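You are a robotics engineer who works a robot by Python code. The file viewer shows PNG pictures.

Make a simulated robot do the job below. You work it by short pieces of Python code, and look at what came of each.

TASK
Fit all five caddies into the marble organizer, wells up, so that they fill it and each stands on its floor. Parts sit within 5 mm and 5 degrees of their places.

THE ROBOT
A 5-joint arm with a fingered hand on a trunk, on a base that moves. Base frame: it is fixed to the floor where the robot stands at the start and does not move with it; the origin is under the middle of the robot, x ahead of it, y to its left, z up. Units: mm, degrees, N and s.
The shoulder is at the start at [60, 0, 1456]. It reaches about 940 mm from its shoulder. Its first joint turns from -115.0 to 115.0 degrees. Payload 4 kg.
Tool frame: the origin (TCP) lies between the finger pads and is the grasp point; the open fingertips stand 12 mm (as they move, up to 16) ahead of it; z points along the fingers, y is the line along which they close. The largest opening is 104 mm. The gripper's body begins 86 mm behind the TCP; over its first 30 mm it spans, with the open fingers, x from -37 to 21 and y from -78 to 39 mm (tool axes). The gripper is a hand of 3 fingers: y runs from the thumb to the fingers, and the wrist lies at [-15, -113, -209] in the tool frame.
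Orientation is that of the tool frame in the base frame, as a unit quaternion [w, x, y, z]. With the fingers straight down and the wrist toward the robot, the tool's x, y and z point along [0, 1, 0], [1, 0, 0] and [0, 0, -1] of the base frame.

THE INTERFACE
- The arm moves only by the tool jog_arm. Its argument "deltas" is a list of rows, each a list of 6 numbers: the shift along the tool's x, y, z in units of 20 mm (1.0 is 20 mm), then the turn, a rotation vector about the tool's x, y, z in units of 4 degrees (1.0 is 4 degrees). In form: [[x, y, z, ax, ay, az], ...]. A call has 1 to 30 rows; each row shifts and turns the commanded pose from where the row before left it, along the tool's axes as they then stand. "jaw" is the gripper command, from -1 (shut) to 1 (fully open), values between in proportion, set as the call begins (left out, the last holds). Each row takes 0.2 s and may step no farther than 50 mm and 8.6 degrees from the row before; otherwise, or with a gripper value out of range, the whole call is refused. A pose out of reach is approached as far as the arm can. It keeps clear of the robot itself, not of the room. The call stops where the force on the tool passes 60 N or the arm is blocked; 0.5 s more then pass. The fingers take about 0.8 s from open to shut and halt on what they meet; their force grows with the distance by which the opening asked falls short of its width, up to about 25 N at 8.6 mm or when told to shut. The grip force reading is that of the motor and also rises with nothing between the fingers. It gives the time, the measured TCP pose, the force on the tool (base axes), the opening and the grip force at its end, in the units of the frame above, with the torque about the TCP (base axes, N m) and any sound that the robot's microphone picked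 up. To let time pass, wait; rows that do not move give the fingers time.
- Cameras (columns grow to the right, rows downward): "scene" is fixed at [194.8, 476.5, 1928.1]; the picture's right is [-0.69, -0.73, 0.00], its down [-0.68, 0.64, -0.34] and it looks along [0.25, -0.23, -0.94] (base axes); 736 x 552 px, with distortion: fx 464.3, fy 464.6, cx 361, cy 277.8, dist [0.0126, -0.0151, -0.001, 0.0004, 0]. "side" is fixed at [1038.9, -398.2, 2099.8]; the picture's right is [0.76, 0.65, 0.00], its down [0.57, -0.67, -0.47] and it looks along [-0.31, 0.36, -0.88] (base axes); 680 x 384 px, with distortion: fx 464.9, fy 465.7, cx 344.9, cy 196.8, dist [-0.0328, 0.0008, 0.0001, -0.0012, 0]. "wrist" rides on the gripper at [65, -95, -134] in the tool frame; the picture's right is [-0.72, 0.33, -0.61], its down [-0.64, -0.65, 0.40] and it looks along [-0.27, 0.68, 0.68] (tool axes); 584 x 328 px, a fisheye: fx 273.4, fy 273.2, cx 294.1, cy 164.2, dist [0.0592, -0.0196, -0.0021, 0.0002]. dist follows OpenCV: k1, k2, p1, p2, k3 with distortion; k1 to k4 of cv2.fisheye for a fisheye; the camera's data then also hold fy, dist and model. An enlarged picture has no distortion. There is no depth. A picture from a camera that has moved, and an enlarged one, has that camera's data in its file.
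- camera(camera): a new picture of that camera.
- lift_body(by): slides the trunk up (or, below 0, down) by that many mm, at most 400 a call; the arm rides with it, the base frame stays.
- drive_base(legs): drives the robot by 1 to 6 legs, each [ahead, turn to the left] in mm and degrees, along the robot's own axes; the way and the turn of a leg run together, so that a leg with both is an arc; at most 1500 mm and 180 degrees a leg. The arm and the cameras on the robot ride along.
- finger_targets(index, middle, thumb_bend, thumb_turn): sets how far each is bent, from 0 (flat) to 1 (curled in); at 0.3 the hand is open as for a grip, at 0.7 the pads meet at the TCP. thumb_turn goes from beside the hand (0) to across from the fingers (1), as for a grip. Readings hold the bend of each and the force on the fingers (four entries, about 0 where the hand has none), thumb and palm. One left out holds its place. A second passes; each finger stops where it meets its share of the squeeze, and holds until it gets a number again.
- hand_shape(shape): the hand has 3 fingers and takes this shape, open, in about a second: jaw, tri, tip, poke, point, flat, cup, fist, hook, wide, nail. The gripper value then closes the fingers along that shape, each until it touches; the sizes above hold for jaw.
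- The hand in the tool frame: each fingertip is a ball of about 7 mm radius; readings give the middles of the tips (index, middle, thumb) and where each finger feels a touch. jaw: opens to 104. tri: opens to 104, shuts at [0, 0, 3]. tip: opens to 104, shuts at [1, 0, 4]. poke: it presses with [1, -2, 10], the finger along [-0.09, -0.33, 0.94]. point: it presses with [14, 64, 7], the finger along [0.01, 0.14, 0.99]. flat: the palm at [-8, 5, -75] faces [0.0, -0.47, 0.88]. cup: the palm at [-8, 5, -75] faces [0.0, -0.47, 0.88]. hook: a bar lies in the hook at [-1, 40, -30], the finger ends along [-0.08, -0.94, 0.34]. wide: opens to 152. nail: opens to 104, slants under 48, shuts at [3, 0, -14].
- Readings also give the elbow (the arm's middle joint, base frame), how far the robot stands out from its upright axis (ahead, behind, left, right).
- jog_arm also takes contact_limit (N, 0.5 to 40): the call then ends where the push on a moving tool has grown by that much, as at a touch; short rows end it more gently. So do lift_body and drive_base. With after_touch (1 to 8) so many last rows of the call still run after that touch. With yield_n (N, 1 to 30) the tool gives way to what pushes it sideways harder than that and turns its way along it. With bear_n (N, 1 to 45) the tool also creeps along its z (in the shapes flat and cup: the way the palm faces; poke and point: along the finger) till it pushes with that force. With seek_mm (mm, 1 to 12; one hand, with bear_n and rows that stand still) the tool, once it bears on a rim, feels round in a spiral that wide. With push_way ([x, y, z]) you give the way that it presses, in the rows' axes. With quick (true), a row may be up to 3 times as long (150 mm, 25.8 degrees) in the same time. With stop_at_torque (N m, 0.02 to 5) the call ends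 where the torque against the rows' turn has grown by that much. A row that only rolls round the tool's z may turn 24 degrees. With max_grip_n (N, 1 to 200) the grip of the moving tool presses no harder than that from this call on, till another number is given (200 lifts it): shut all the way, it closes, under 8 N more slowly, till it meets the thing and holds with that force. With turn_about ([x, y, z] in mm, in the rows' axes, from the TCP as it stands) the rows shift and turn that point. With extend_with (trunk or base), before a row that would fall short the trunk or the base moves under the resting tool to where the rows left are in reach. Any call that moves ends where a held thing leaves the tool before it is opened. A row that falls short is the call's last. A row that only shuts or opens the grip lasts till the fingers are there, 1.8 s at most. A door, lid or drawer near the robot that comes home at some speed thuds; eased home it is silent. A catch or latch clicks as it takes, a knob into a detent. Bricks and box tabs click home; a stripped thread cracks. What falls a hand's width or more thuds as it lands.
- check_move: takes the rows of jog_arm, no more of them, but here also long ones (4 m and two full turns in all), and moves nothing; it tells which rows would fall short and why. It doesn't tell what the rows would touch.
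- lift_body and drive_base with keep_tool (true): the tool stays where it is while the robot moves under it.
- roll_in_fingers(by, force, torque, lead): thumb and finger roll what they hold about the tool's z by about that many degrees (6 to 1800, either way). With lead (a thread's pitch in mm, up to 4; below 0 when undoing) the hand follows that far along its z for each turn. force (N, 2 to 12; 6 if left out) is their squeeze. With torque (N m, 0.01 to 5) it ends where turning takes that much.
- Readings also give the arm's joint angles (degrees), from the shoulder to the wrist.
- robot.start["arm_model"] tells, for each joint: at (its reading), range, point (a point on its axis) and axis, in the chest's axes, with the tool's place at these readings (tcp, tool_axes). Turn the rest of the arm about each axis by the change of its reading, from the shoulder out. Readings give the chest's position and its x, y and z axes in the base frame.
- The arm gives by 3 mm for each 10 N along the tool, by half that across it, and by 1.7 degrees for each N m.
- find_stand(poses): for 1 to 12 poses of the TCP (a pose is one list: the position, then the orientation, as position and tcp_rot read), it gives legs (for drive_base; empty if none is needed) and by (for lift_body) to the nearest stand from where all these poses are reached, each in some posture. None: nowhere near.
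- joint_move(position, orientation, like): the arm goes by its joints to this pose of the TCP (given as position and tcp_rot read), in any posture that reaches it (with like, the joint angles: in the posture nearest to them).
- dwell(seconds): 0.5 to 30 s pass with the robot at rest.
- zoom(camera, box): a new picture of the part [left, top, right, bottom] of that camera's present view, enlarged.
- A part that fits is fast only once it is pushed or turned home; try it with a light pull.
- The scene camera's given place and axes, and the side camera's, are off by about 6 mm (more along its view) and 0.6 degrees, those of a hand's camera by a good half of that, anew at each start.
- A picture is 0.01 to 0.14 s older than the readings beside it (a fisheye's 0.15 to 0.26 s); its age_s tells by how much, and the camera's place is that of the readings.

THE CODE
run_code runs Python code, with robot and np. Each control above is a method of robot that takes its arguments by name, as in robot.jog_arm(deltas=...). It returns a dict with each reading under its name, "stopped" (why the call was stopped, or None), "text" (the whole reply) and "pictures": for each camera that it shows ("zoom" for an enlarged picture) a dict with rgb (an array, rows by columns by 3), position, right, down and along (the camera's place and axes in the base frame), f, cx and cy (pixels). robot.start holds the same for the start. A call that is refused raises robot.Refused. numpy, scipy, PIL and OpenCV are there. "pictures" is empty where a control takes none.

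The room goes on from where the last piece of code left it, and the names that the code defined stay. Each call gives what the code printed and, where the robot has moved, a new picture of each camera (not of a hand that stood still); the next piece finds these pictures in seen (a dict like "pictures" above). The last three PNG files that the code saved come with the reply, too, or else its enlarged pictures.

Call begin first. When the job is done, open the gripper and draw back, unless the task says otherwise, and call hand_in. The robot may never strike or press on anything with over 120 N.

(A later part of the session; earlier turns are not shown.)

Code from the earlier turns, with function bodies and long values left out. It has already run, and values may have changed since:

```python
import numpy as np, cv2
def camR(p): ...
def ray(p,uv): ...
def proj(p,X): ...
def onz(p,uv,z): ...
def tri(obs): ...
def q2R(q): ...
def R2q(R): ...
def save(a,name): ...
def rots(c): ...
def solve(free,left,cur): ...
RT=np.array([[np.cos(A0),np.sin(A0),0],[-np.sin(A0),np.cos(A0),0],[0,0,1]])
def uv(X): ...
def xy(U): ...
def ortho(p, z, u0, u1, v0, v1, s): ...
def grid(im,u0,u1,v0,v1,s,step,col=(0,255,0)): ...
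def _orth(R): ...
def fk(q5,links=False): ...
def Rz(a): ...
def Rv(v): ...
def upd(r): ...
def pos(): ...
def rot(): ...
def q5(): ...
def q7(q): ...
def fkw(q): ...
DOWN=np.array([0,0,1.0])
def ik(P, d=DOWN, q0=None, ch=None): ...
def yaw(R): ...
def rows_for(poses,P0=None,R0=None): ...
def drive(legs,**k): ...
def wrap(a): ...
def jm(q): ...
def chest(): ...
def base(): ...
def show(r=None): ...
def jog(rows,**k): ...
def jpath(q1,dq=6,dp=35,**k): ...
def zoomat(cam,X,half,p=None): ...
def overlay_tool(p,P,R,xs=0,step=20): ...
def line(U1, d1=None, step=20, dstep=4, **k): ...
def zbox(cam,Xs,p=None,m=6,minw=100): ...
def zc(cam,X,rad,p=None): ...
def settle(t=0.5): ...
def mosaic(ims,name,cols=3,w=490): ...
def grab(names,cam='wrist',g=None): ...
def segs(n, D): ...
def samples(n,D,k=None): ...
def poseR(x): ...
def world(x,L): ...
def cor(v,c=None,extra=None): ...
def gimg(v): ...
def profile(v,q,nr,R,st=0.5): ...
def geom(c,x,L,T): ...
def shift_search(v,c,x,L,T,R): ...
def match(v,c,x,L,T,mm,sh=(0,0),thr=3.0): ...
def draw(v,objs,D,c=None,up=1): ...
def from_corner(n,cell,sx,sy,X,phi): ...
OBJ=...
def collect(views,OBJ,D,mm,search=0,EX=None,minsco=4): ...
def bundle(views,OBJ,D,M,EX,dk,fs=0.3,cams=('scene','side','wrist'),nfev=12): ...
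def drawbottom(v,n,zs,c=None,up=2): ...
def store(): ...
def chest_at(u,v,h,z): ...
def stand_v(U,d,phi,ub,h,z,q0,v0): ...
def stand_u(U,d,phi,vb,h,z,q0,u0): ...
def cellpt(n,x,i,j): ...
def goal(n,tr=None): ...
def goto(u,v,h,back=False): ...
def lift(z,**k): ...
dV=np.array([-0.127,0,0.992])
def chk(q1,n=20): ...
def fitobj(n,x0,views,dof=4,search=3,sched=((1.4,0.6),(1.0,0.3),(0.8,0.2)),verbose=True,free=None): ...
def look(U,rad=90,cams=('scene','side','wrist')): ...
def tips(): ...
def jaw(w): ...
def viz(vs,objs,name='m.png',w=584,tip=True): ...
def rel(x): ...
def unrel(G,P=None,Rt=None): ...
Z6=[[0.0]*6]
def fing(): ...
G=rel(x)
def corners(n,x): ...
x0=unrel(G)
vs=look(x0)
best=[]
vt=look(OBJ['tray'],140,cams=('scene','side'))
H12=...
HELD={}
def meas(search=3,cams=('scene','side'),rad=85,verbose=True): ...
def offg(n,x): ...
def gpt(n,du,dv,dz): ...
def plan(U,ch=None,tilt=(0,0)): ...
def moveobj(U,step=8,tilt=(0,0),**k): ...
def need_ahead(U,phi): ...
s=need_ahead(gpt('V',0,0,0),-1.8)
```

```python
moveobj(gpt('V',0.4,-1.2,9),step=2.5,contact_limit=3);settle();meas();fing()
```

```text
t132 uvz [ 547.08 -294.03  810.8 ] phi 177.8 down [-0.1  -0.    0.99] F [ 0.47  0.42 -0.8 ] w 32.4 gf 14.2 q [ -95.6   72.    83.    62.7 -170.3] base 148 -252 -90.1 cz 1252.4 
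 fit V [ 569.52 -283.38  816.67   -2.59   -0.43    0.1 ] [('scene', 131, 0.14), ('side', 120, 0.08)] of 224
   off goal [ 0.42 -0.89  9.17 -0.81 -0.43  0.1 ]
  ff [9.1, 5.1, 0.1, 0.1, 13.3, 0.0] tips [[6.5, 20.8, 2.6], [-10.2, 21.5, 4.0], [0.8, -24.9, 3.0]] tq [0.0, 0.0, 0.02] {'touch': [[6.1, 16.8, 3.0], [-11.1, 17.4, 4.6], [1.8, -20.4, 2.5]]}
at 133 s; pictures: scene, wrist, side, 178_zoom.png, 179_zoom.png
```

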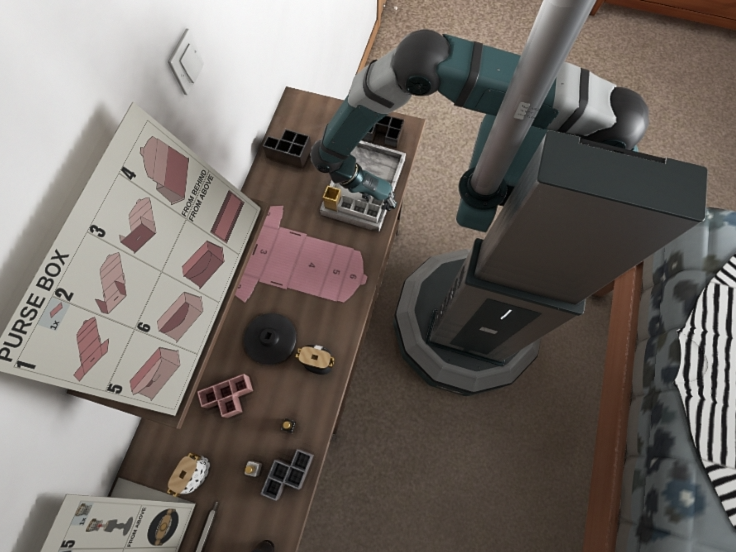

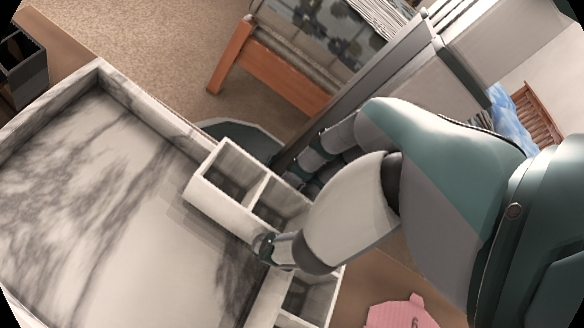

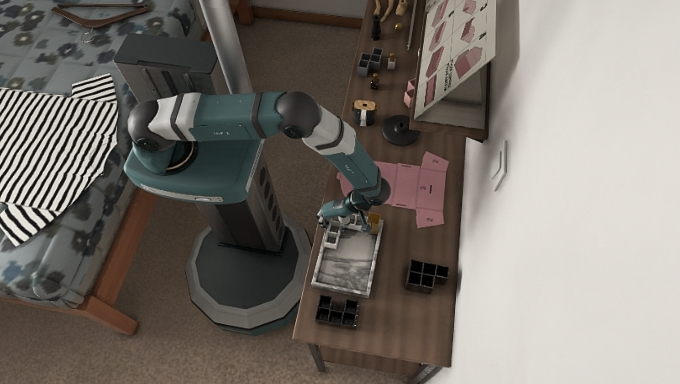

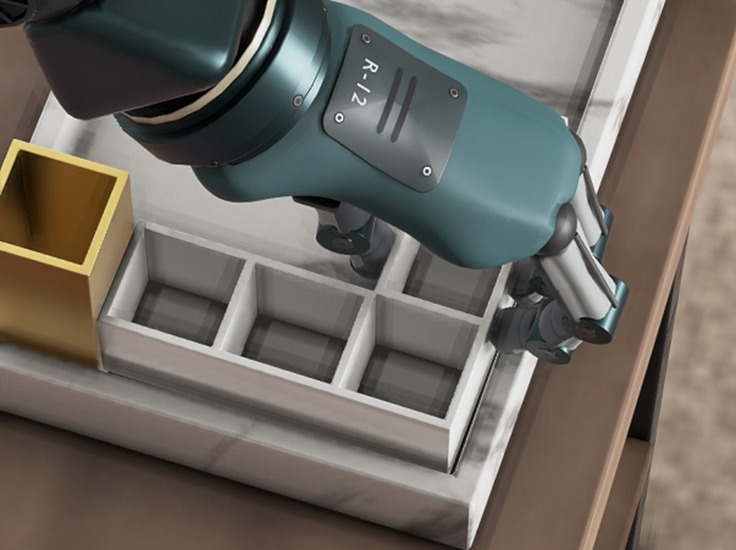

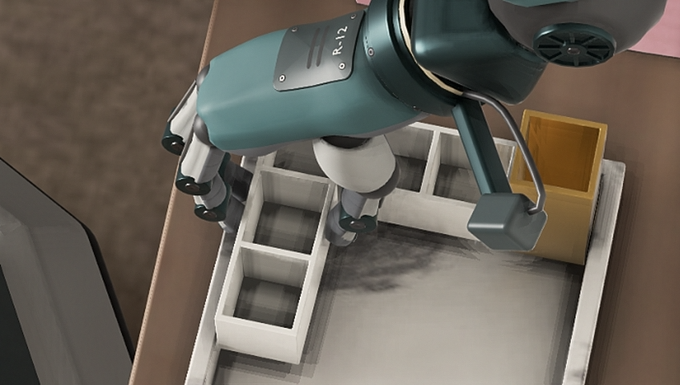

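```python
moveobj(gpt('V',-0.8,1.5,1),step=2,contact_limit=4);settle();meas();fing();print(tips())
```

```text
t134 uvz [ 546.12 -292.9   805.5 ] phi 178.4 down [-0.1  -0.01  1.  ] F [ 0.27 -1.54 -0.1 ] w 32.3 gf 15.2 q [ -95.9   73.    82.3   62.6 -170.8] base 148 -252 -90.1 cz 1252.4 STOP stopped in row 5: the force on the tool changed by as much as was asked; the commanded pose now lies on the row's line, as far along as the tool got
 fit V [ 568.34 -281.12  809.96   -1.82   -0.5     0.51] [('scene', 129, 0.15), ('side', 122, 0.09)] of 224
   off goal [-0.82  1.33  2.46 -0.04 -0.5   0.51]
  ff [8.8, 6.6, 0.0, 0.0, 14.0, 0.0] tips [[6.5, 20.8, 2.6], [-11.4, 22.2, 3.1], [0.3, -25.1, 2.7]] tq [-0.01, 0.04, 0.05] {'touch': [[6.2, 16.8, 3.5], [-12.8, 17.6, 5.1], [0.1, -20.6, 3.4]]}
[[ 525.13 -299.05  803.69]
 [ 524.2  -281.25  801.46]
 [ 571.17 -294.15  802.66]]
at 135 s; pictures: scene, wrist, side, 183_zoom.png, 184_zoom.png
```

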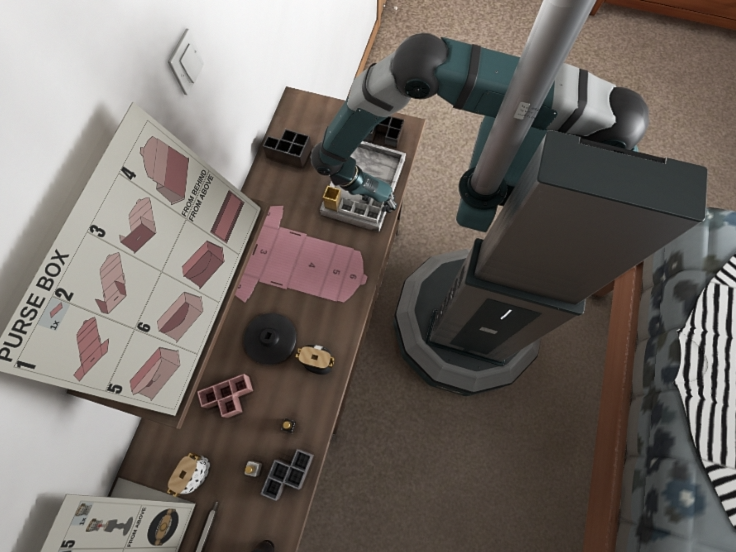

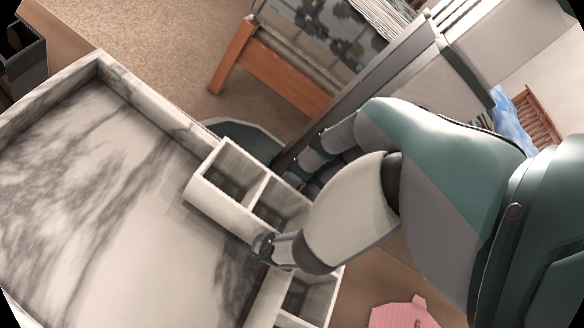

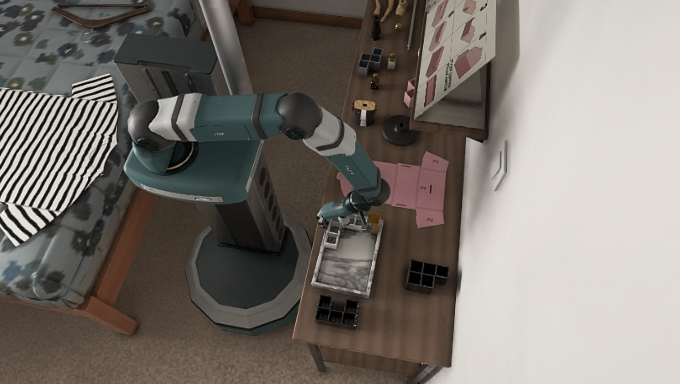

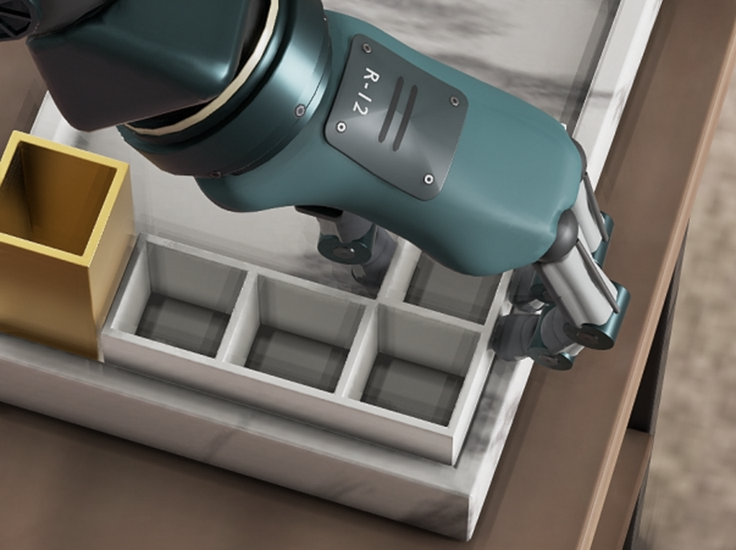

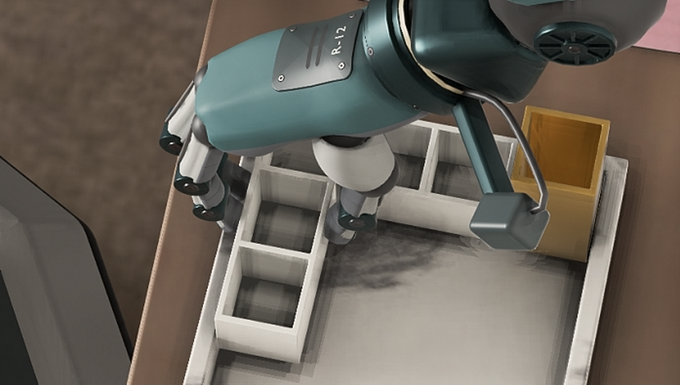

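```python
line(uv(pos())+[0,-0.3,-2.5],step=1,contact_limit=3);meas()
jog(Z6*4,jaw=jaw(50))
line(uv(pos())+[0,0,30],step=6,contact_limit=5)
line([560,-320,930],dV,step=20)
settle()
vs=look(goal('V'),85,('scene','side'));OBJ['V']=fitobj('V',HELD['x'],vs,dof=6);print(offg('V',OBJ['V']))
viz(vs,{'V':OBJ['V']})
```

```text
t136 uvz [ 546.8  -293.52  803.2 ] phi 178.3 down [-0.1  -0.01  1.  ] F [ 0.61 -0.35  1.4 ] w 31.8 gf 15.3 q [ -95.7   73.    82.2   62.6 -170.8] base 148 -252 -90.1 cz 1252.3 STOP stopped in row 3: the force on the tool changed by as much as was asked; the commanded pose now lies on the row's line, as far along as the tool got
 fit V [ 568.36 -281.73  809.9    -1.51    0.28    0.09] [('scene', 128, 0.14), ('side', 124, 0.08)] of 224
   off goal [-0.78  0.72  2.4   0.27  0.28  0.09]
t138 uvz [ 546.42 -292.38  804.3 ] phi 178.3 down [-0.1  -0.01  1.  ] F [-0.86 -0.89 -0.7 ] w 50.1 gf 0.0 q [ -95.9   73.    82.3   62.5 -170.8] base 148 -252 -90.1 cz 1252.4 
t140 uvz [ 546.68 -291.72  833.6 ] phi 178.3 down [-0.1  -0.01  1.  ] F [0.03 0.45 0.6 ] w 50.1 gf 0.2 q [ -95.9   68.6   85.6   63.6 -170.7] base 148 -252 -90.1 cz 1252.4 
t141 uvz [ 559.86 -319.89  931.2 ] phi 172.6 down [-0.12 -0.    0.99] F [-0.63  1.52  0.6 ] w 50.2 gf 0.1 q [ -91.9   56.3   90.1   71.2 -168.3] base 148 -252 -90.1 cz 1252.4 
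 fit V [ 568.65 -281.53  807.47   -1.88    0.09    0.13] [('scene', 163, 0.13), ('side', 180, 0.07)] of 224
[-0.51  0.93 -0.03 -0.09  0.09  0.13]
at 142 s; pictures: scene, wrist, side, m.png
```

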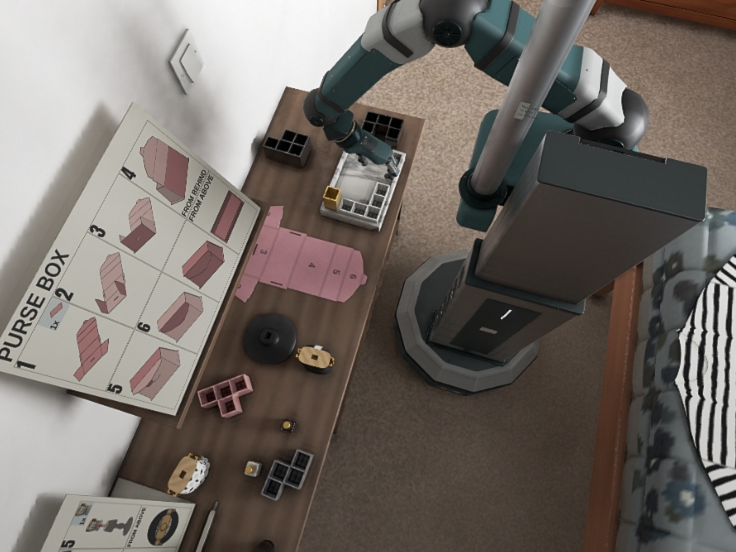

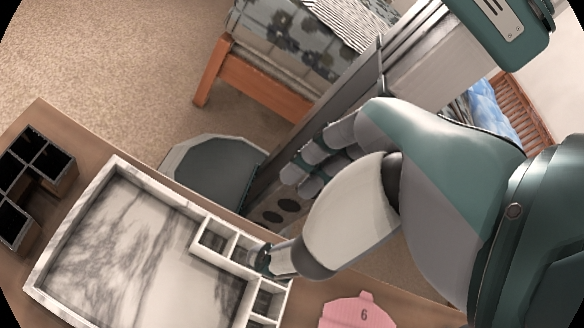

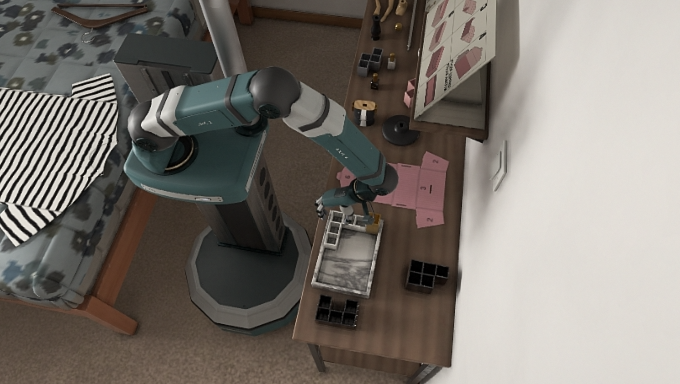

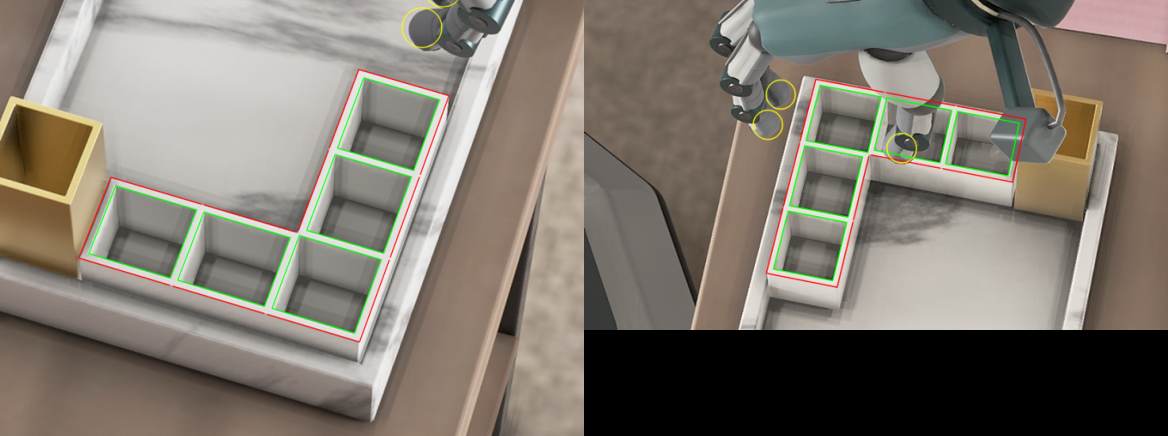

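```python
store()
qA,R,e=ik(xy([720,-400,950]),DOWN,[-85,45,110,-13,0]);print(qA,e)
print([uv(fkw(q5()+(qA-q5())*t)[0]).round() for t in np.linspace(0,1,7)])
jpath(qA,dq=6.5,jaw=jaw(90))
Upick=cellpt('P',OBJ['P'],1.5,3.0)+[0,0,-8];print(Upick)
u0,v0,h0=base();vb,q,ph,e=stand_v(Upick,DOWN,OBJ['P'][3],u0,h0,1252,[-88,80,60,0,0],-330);print(vb,q,ph,e)
drive([[v0-vb,0]])
line(Upick+[0,0,40],DOWN);settle();show();print(tips())
vs=look(OBJ['P']);OBJ['P']=fitobj('P',OBJ['P'],vs[:2]);viz(vs,{'P':OBJ['P']})
```

```text
[-79.9   46.51 106.65 -10.16  -0.01] 1.8711331063667737e-12
[array([ 560., -320.,  929.]), array([ 583., -347.,  919.]), array([ 603., -367.,  914.]), array([ 623., -380.,  912.]), array([ 649., -387.,  914.]), array([ 682., -392.,  925.]), array([ 720., -400.,  950.])]
t150 uvz [ 720.98 -399.63  951.3 ] phi -10.0 down [ 0.01 -0.01  1.  ] F [ 0.52  0.51 -0.1 ] w 91.2 gf 0.0 q [-79.9  46.4 106.9 -10.7  -0.4] base 148 -252 -90.1 cz 1252.4 
[ 822.69 -417.85  811.22]
-345.7049452586631 [-87.81  75.91  71.33  -4.24  -0.01] -2.3093273139962207 5.25103692219341e-13
t151 uvz [ 718.95 -495.34  951.2 ] phi -10.0 down [ 0.   -0.01  1.  ] F [ 0.93 -0.19 -0.2 ] w 91.2 gf 0.0 q [-79.9  46.4 106.9 -10.7  -0.5] base 147 -347 -90.1 cz 1254.2 
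t153 uvz [ 823.38 -414.87  851.3 ] phi -2.2 down [0. 0. 1.] F [ 0.3  -0.29  0.3 ] w 91.2 gf 0.0 q [-87.9  70.4  75.4  -2.7  -0.1] base 147 -344 -90.1 cz 1253.8 
t154 uvz [ 822.82 -415.24  851.9 ] phi -2.2 down [0. 0. 1.] F [0.19 0.12 0.4 ] w 91.2 gf 0.0 q [-87.9  70.3  75.3  -2.6  -0.1] base 147 -344 -90.1 cz 1253.8 
[[ 874.55 -409.89  847.6 ]
 [ 873.98 -427.68  847.42]
 [ 769.84 -413.34  848.59]]
 fit P [ 835.05 -395.5   819.22   -2.22    0.      0.  ] [('scene', 188, 0.12), ('side', 90, 0.19)] of 210
at 154 s; pictures: scene, wrist, side, m.png
```

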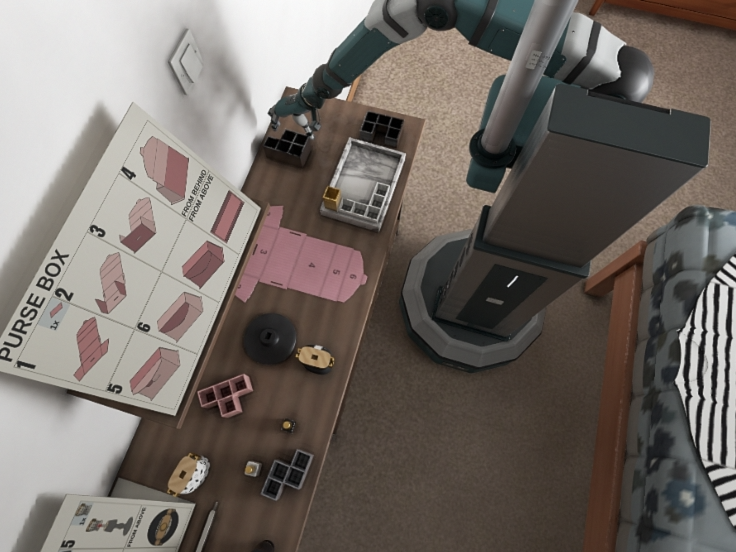

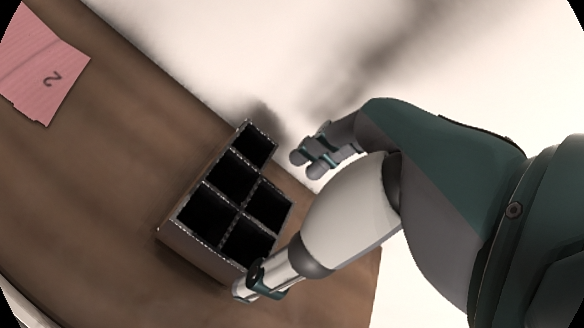

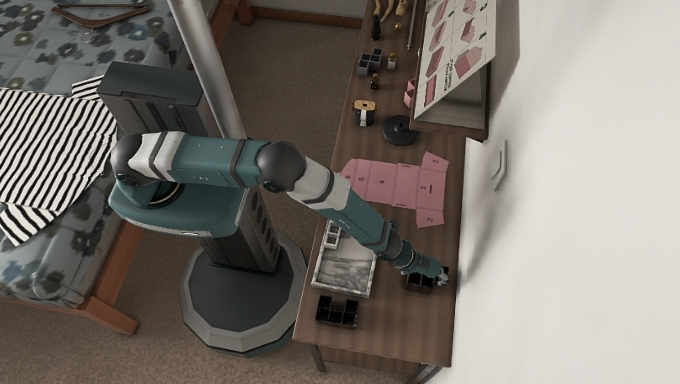

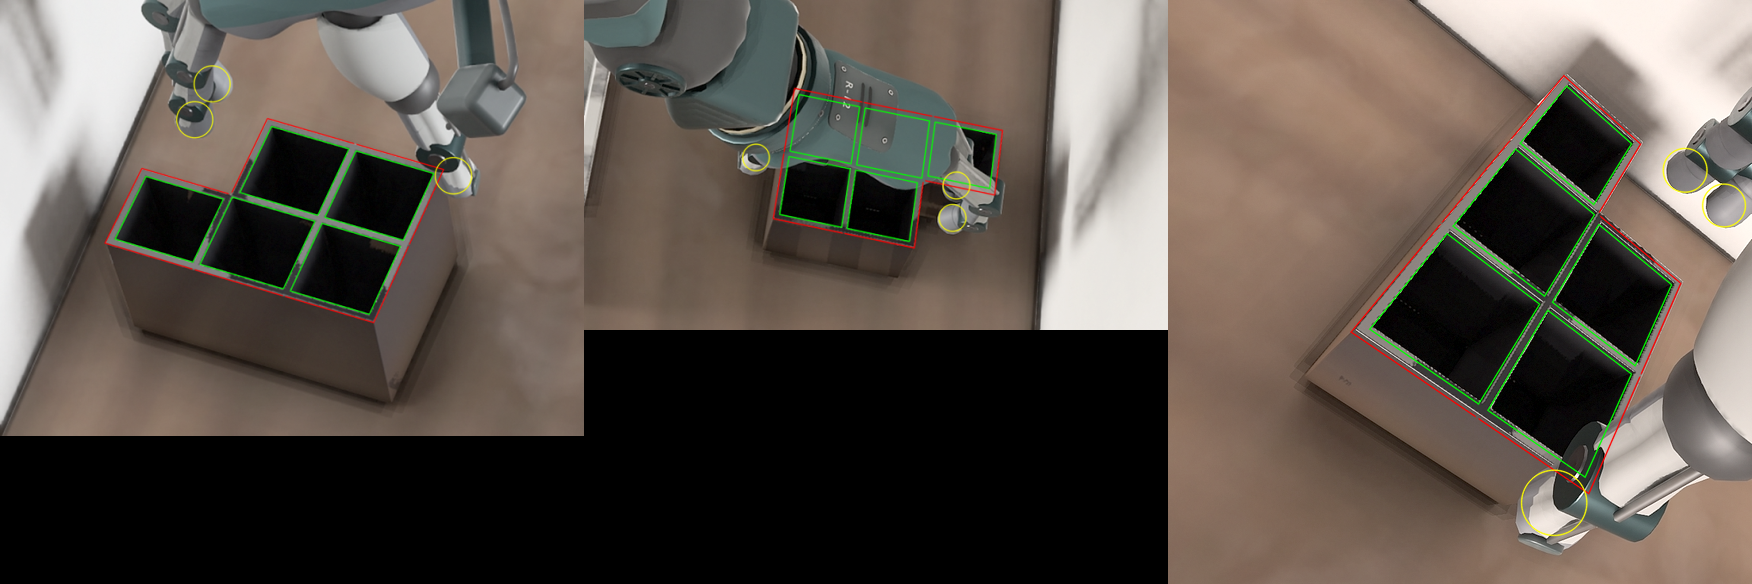

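```python
H13='''
def grip_lift(n,F=18,up=25,rad=85):
    jog(Z6*3,jaw=-1,max_grip_n=F);fing()
    vs=look(OBJ[n],rad,('scene','side'));x=fitobj(n,OBJ[n],vs,dof=6);HELD.update(n=n,G=rel(x))
    line(uv(pos())+[0,0,up],step=8);settle();fing();x=meas();viz(HELD['vs'],{n:x})
'''
open('h.py','a').write(H13);exec(H13)
line(Upick+[0,0,18],DOWN,step=8)
r=line(Upick,DOWN,step=4,contact_limit=4);print(Upick,tips())
if not r['stopped']: grip_lift('P')
```

```text
t155 uvz [ 822.67 -417.7   827.4 ] phi -2.2 down [0. 0. 1.] F [-0.55 -0.15 -0.2 ] w 91.2 gf 0.0 q [-87.7  73.7  72.8  -3.5  -0.3] base 147 -344 -90.1 cz 1253.8 
t156 uvz [ 822.96 -417.4   813.9 ] phi -2.6 down [-0.  0.  1.] F [ 0.53 -0.08 -0.7 ] w 91.2 gf 0.1 q [-87.7  75.9  71.2  -4.    0.2] base 147 -344 -90.1 cz 1253.8 
[ 822.69 -417.85  811.22] [[ 874.72 -412.41  809.62]
 [ 874.02 -430.19  809.36]
 [ 770.   -415.1   810.61]]
t158 uvz [ 822.98 -416.95  813.9 ] phi -2.6 down [-0.  0.  1.] F [-0.93  0.19 -0.7 ] w 69.6 gf 17.6 q [-87.7  75.9  71.3  -4.1   0.2] base 147 -344 -90.1 cz 1253.8 
  ff [11.0, 5.7, 0.0, 0.1, 17.1, 0.1] tips [[5.4, 40.8, 3.3], [-10.8, 40.6, 3.8], [-0.8, -44.0, 2.9]] tq [-0.03, 0.0, 0.03] {'touch': [[5.4, 35.7, 3.6], [-10.7, 35.9, 3.8], [0.1, -39.3, 3.8]]}
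 fit P [ 832.67 -394.92  819.35   -3.54    0.11    0.34] [('scene', 191, 0.14), ('side', 90, 0.17)] of 210
t159 uvz [ 822.84 -417.8   838.  ] phi -2.6 down [-0.  0.  1.] F [ 0.49  0.64 -0.8 ] w 69.5 gf 18.0 q [-87.7  72.2  74.1  -3.2   0.1] base 147 -344 -90.1 cz 1253.8 
  ff [11.3, 5.8, 0.0, 0.0, 17.1, 0.0] tips [[5.4, 40.8, 3.3], [-10.8, 40.6, 3.8], [-0.8, -44.0, 2.9]] tq [-0.05, 0.02, -0.03] {'touch': [[5.3, 35.4, 3.8], [-11.1, 36.2, 3.5], [-0.3, -39.0, 2.7]]}
 fit P [ 833.14 -395.08  842.48   -3.56   -2.36    0.59] [('scene', 186, 0.14), ('side', 85, 0.16)] of 210
   off goal [221.8  -73.92  10.98  -1.77  -2.36   0.59]
at 160 s; pictures: scene, wrist, side, m.png
```

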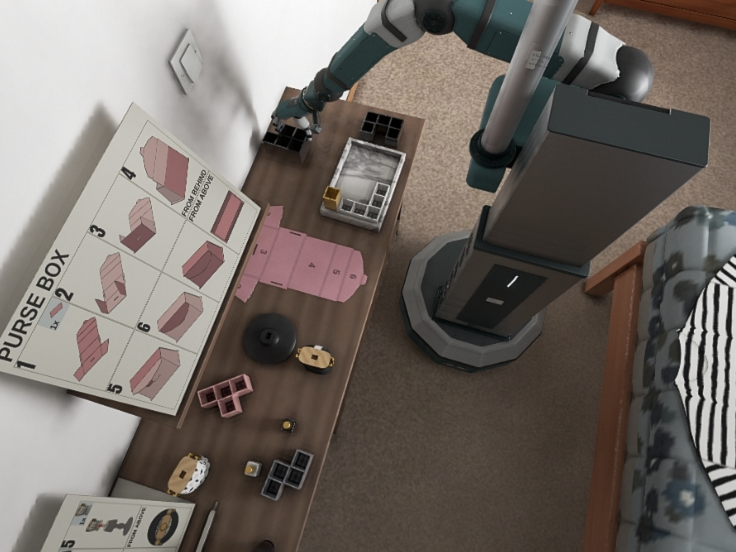

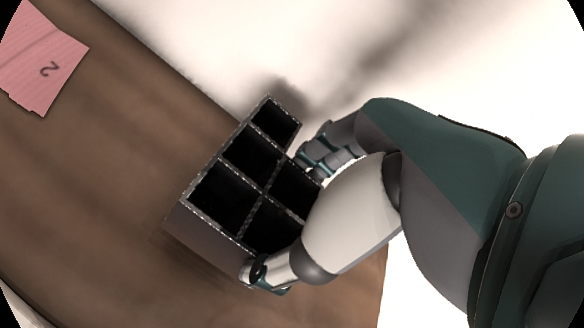

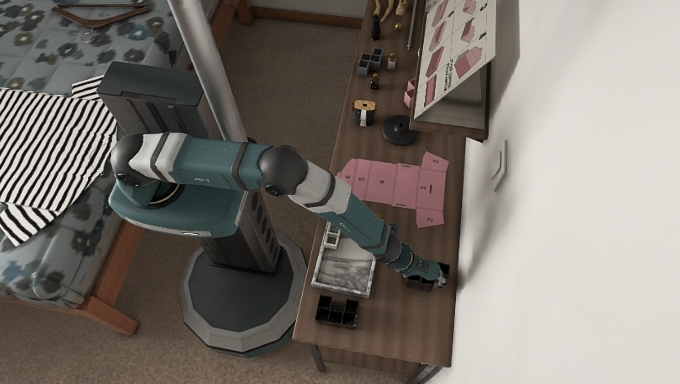

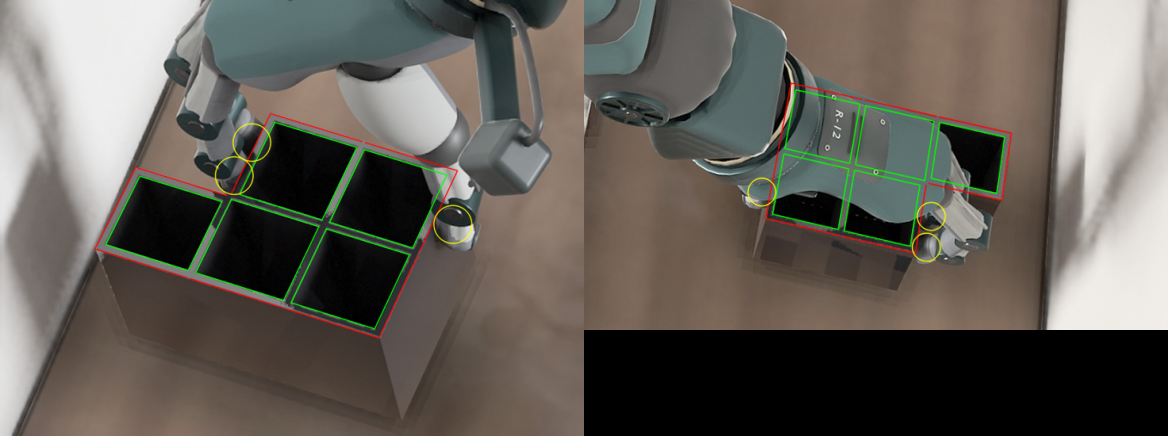

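```python
x=HELD['x'];moveobj([x[0]-15,x[1],920],step=12);settle();meas()
s=need_ahead(gpt('P',0,0,0),-1.8);print(s)
moveobj([700,-390,920],step=20)
drive([[s,0]])
moveobj(gpt('P',4,-8,88),step=15);settle();meas();fing()
print(need_ahead(gpt('P',0,0,0),-1.8))
```

```text
t162 uvz [ 806.66 -418.62  912.4 ] phi -6.1 down [-0.04 -0.01  1.  ] F [ 0.94  0.03 -1.3 ] w 69.5 gf 18.1 q [-87.4  59.7  86.2  -3.7   4.1] base 147 -344 -90.1 cz 1253.8 
 fit P [ 817.47 -395.29  918.36   -6.89   -0.6    -0.3 ] [('scene', 185, 0.12), ('side', 87, 0.12)] of 210
   off goal [206.14 -74.62  86.86  -5.1   -0.6   -0.3 ]
-26.288976119800044
t164 uvz [ 689.71 -412.18  915.2 ] phi -6.5 down [-0.05 -0.01  1.  ] F [ 0.12 -0.19 -1.5 ] w 69.3 gf 18.0 q [-87.4  48.7 113.4 -19.9   4.7] base 147 -344 -90.1 cz 1253.8 
t165 uvz [ 688.9  -383.99  914.9 ] phi -6.5 down [-0.05 -0.01  1.  ] F [ 0.63  0.1  -2.2 ] w 69.3 gf 18.3 q [-87.4  48.8 113.3 -19.7   4.7] base 147 -317 -90.1 cz 1253.4 
t167 uvz [ 609.3  -347.86  914.6 ] phi -2.2 down [-0.05 -0.01  1.  ] F [ 0.22 -0.82 -1.4 ] w 69.3 gf 17.7 q [-91.7  44.3 128.3 -30.    4.7] base 148 -319 -90.1 cz 1253.2 
 fit P [ 618.95 -325.04  920.72   -3.16   -1.4    -0.11] [('scene', 198, 0.11), ('side', 100, 0.12)] of 210
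   off goal [  5.53 -10.59  89.22  -1.38  -1.4   -0.11]
  ff [11.2, 5.9, 0.0, 0.0, 17.0, 0.0] tips [[5.4, 40.8, 3.3], [-10.8, 40.6, 3.8], [-0.8, -44.0, 2.9]] tq [-0.03, 0.0, -0.01] {'touch': [[5.6, 36.3, 3.8], [-11.0, 35.9, 3.9], [0.0, -39.3, 3.0]]}
15.454618651026106
at 167 s; pictures: scene, wrist, side, 219_zoom.png, 224_zoom.png, 225_zoom.png
```

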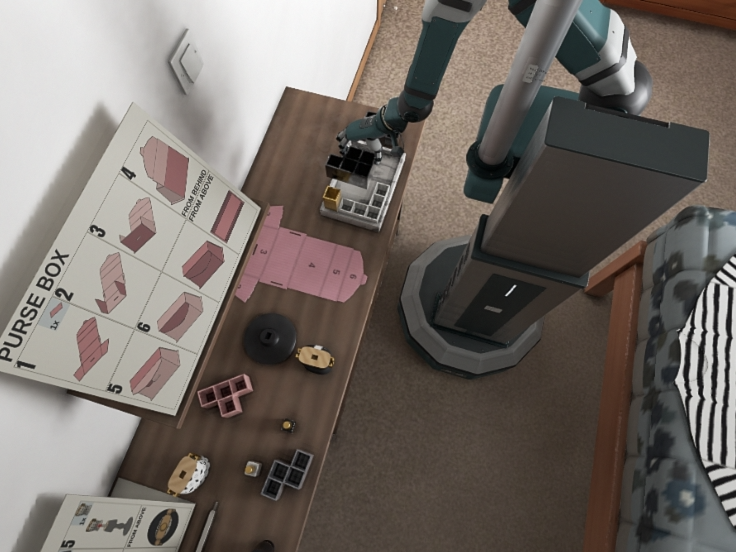

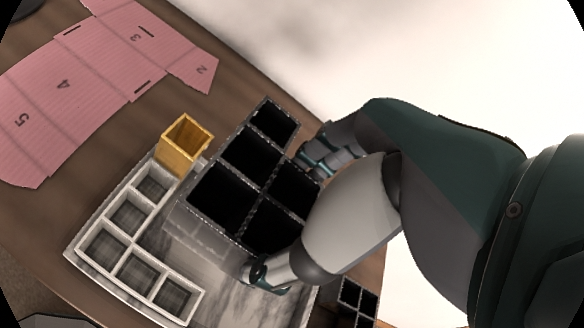

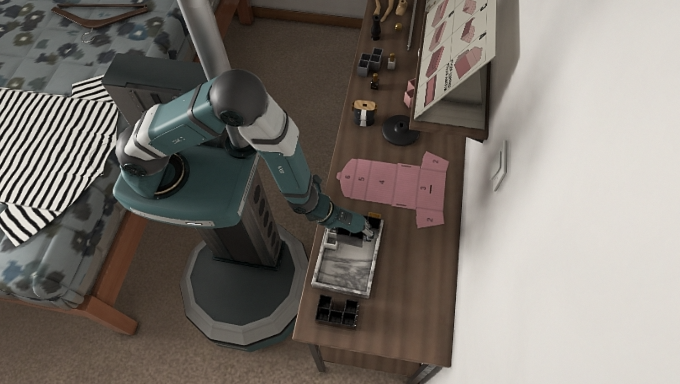

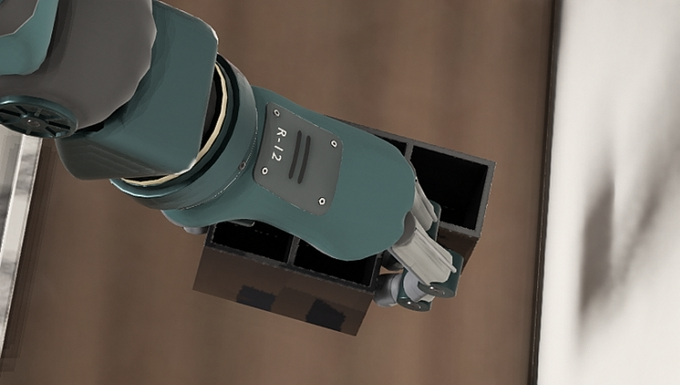

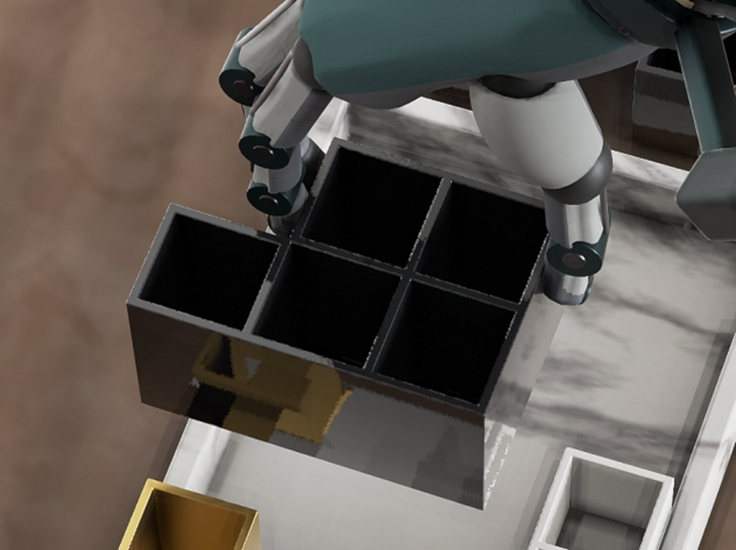

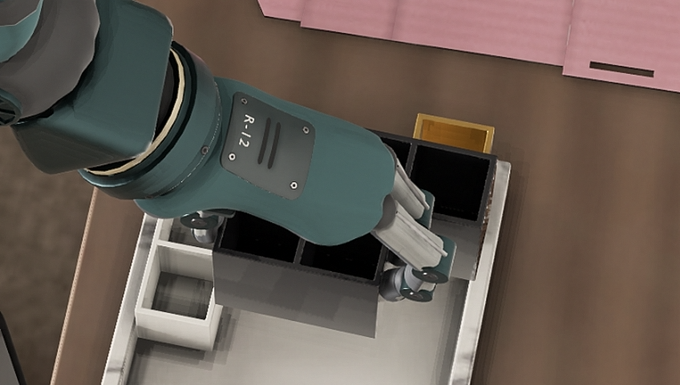

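```python
jog(Z6*2,jaw=-1,max_grip_n=25);fing()
moveobj(gpt('P',3,-8,78),step=8);meas()
s=need_ahead(gpt('P',0,0,0),-1.8);print(s)
if abs(s)>3: drive([[s,0]])
meas()
```

```text
t168 uvz [ 609.35 -347.77  914.7 ] phi -2.2 down [-0.05 -0.01  1.  ] F [ 0.15  0.26 -1.4 ] w 68.7 gf 24.9 q [-91.7  44.3 128.3 -30.    4.7] base 148 -319 -90.1 cz 1253.2 
  ff [14.8, 8.1, 0.0, 0.1, 22.9, 0.0] tips [[6.4, 40.2, 3.5], [-10.8, 40.6, 3.8], [-0.2, -42.1, 3.0]] tq [-0.06, -0.01, 0.03] {'touch': [[5.6, 35.2, 3.8], [-11.6, 36.0, 4.6], [0.1, -39.3, 3.7]]}
t168 uvz [ 605.33 -345.33  902.6 ] phi -3.8 down [-0.08 -0.    1.  ] F [-0.1  -0.17 -1.9 ] w 68.7 gf 24.6 q [-91.9  46.5 128.  -31.8   7.1] base 148 -319 -90.1 cz 1253.2 
 fit P [ 615.97 -322.42  909.33   -4.54    0.49   -0.06] [('scene', 192, 0.1), ('side', 106, 0.09)] of 210
   off goal [ 2.47 -8.06 77.83 -2.75  0.49 -0.06]
9.996997959036609
t169 uvz [ 605.73 -356.65  904.5 ] phi -3.9 down [-0.07 -0.    1.  ] F [-0.26  0.15 -1.5 ] w 68.7 gf 24.6 q [-91.9  46.5 128.  -31.8   7. ] base 147 -332 -90.1 cz 1253.2 
 fit P [ 616.   -332.96  909.6    -4.51    0.37   -0.11] [('scene', 194, 0.1), ('side', 105, 0.1)] of 210
   off goal [  2.83 -18.6   78.1   -2.72   0.37  -0.11]
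at 169 s; pictures: scene, wrist, side, 230_zoom.png, 232_zoom.png, 233_zoom.png
```

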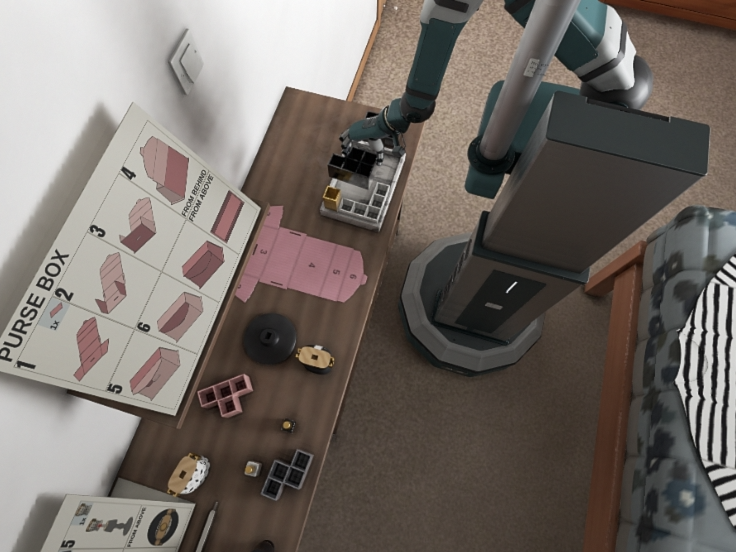

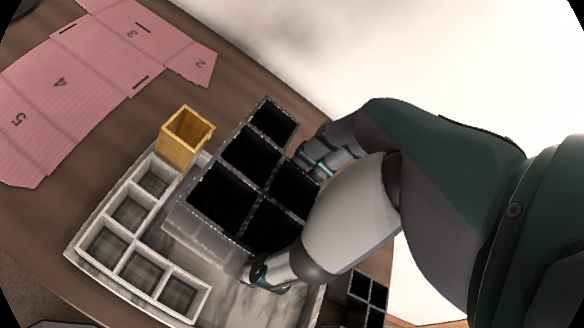

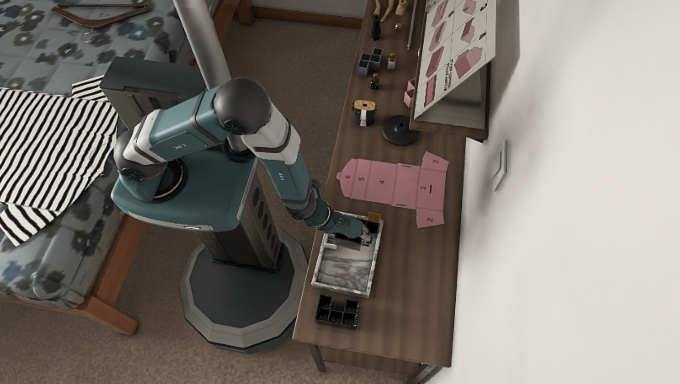

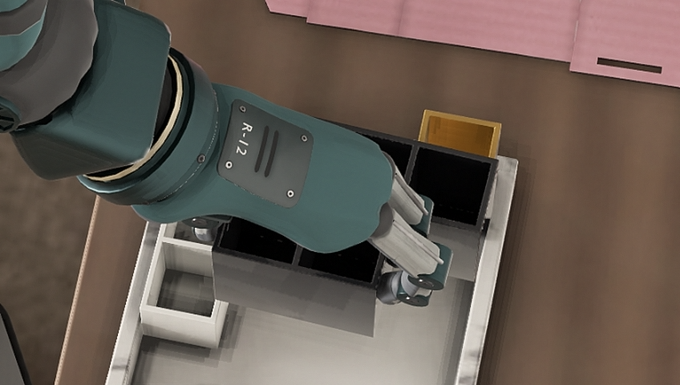

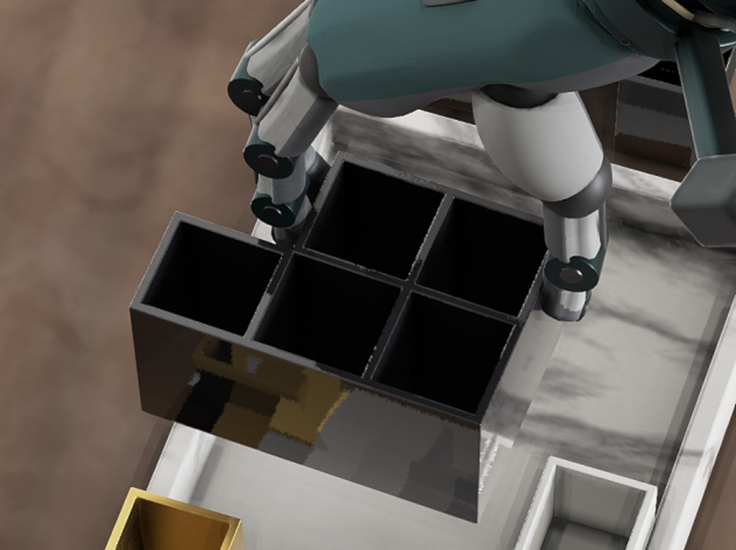

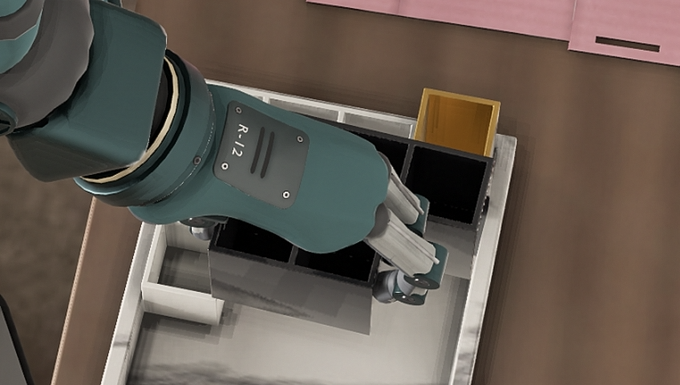

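```python
moveobj(gpt('P',3.5,-6,72),step=6);meas()
r=moveobj(gpt('P',3.5,-4,38),step=5,contact_limit=3);meas()
if not r['stopped']:
    r=moveobj(gpt('P',3,-3,20),step=4,contact_limit=3);meas()
    moveobj(gpt('P',-0.3,-2.5,19));meas()
viz(HELD['vs'],{'P':HELD['x']})
```

```text
t170 uvz [ 607.59 -343.63  898.1 ] phi -1.9 down [-0.07  0.    1.  ] F [-0.66 -0.54 -1.9 ] w 68.7 gf 25.2 q [-93.4  47.6 126.9 -31.7   6.5] base 148 -329 -90.1 cz 1253.9 
 fit P [ 616.78 -320.42  903.48   -2.58    0.18    0.08] [('scene', 194, 0.11), ('side', 105, 0.12)] of 210
   off goal [ 3.21 -6.04 71.98 -0.79  0.18  0.08]
t173 uvz [ 609.82 -339.96  863.1 ] phi -1.5 down [-0.07  0.    1.  ] F [ 0.05  0.09 -0.9 ] w 68.8 gf 25.4 q [-93.7  53.8 123.8 -34.7   6.3] base 148 -329 -90.1 cz 1253.9 
 fit P [ 618.19 -317.74  868.88   -2.77    0.01    0.08] [('scene', 173, 0.15), ('side', 104, 0.15)] of 210
   off goal [ 4.54 -3.32 37.38 -0.98  0.01  0.08]
t174 uvz [ 607.04 -340.78  845.1 ] phi -1.5 down [-0.07 -0.    1.  ] F [ 0.01  0.22 -1.1 ] w 68.6 gf 24.7 q [-93.7  56.9 122.4 -36.5   6.3] base 148 -329 -90.1 cz 1253.9 
 fit P [ 616.3  -317.43  851.79   -2.14    0.19   -0.05] [('scene', 170, 0.13), ('side', 93, 0.17)] of 210
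   off goal [ 2.65 -3.07 20.29 -0.36  0.19 -0.05]
t174 uvz [ 604.33 -339.67  844.6 ] phi -1.0 down [-0.06  0.    1.  ] F [-0.66  0.26 -1.3 ] w 68.6 gf 25.3 q [-93.9  57.  122.7 -36.8   6. ] base 148 -329 -90.1 cz 1253.9 
 fit P [ 613.93 -316.98  850.38   -1.39    0.03    0.08] [('scene', 162, 0.14), ('side', 92, 0.15)] of 210
   off goal [ 0.26 -2.69 18.88  0.4   0.03  0.08]
at 175 s; pictures: scene, wrist, side, m.png
```

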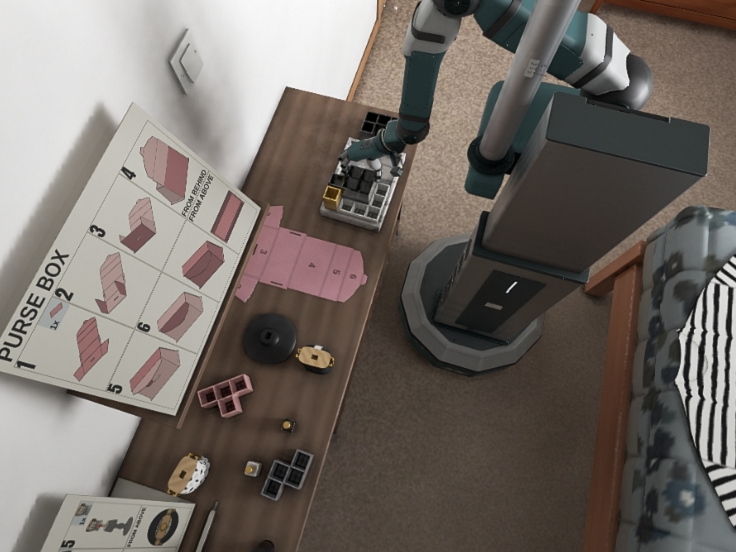

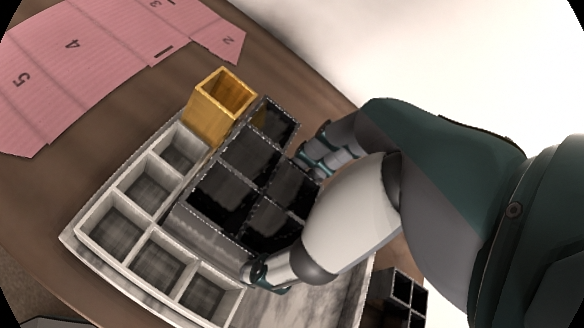

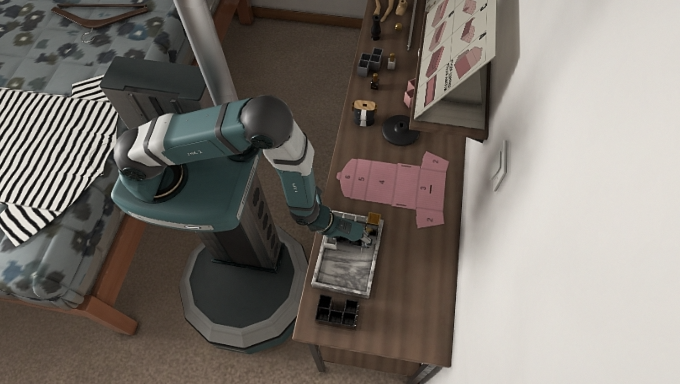

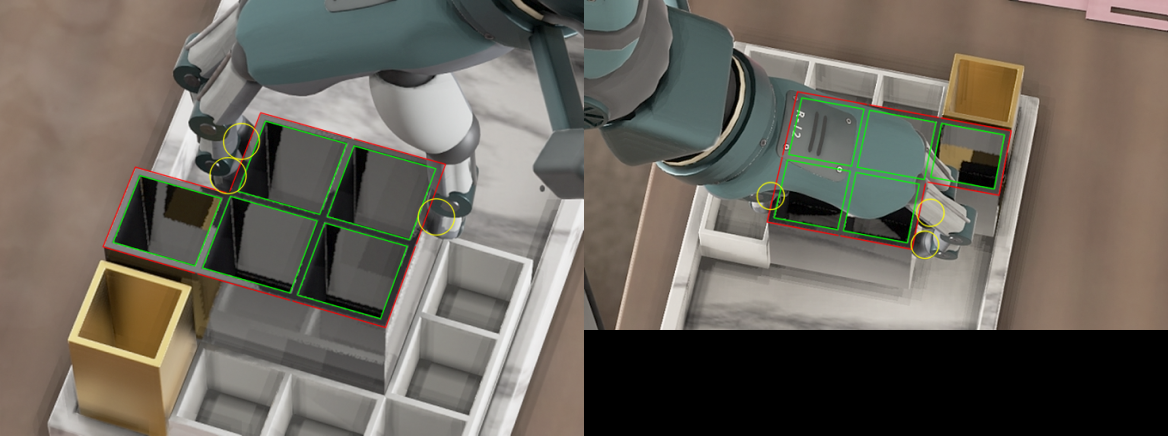

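```python
r=moveobj(gpt('P',-0.8,-2,10),step=2.5,contact_limit=3);meas();fing()
if not r['stopped']:
    r=moveobj(gpt('P',-1.0,0.5,3),step=2,contact_limit=4);meas();fing()
viz(HELD['vs'],{'P':HELD['x']})
```

```text
t176 uvz [ 603.01 -338.56  836.6 ] phi -1.0 down [-0.06  0.    1.  ] F [ 0.2   0.35 -1.2 ] w 68.6 gf 24.9 q [-94.   58.5 121.9 -37.6   6.1] base 148 -329 -90.1 cz 1253.9 
 fit P [ 612.39 -315.41  842.35   -1.68   -0.33    0.36] [('scene', 160, 0.18), ('side', 92, 0.16)] of 210
   off goal [-1.33 -1.17 10.85  0.11 -0.33  0.36]
  ff [14.8, 8.2, 0.0, 0.0, 23.1, 0.0] tips [[6.4, 40.2, 3.5], [-10.9, 40.5, 4.1], [-0.2, -42.1, 3.0]] tq [-0.03, 0.02, 0.0] {'touch': [[5.9, 35.6, 3.7], [-9.9, 35.6, 4.0], [-0.1, -39.3, 2.6]]}
t177 uvz [ 603.59 -338.55  827.9 ] phi -0.7 down [-0.06 -0.01  1.  ] F [-0.4   0.11 -1.5 ] w 68.6 gf 25.2 q [-94.2  60.1 121.1 -38.6   5.8] base 148 -329 -90.1 cz 1253.9 
 fit P [ 612.98 -314.24  834.08   -1.34    0.11   -0.22] [('scene', 168, 0.14), ('side', 90, 0.18)] of 210
   off goal [-0.78  0.02  2.58  0.45  0.11 -0.22]
  ff [14.8, 8.2, 0.0, 0.0, 23.2, 0.1] tips [[6.4, 40.2, 3.5], [-10.9, 40.5, 4.1], [-0.2, -42.1, 3.0]] tq [-0.05, 0.01, -0.01] {'touch': [[6.1, 35.6, 4.4], [-9.9, 35.7, 3.8], [-0.3, -39.2, 3.9]]}
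at 177 s; pictures: scene, wrist, side, m.png
```

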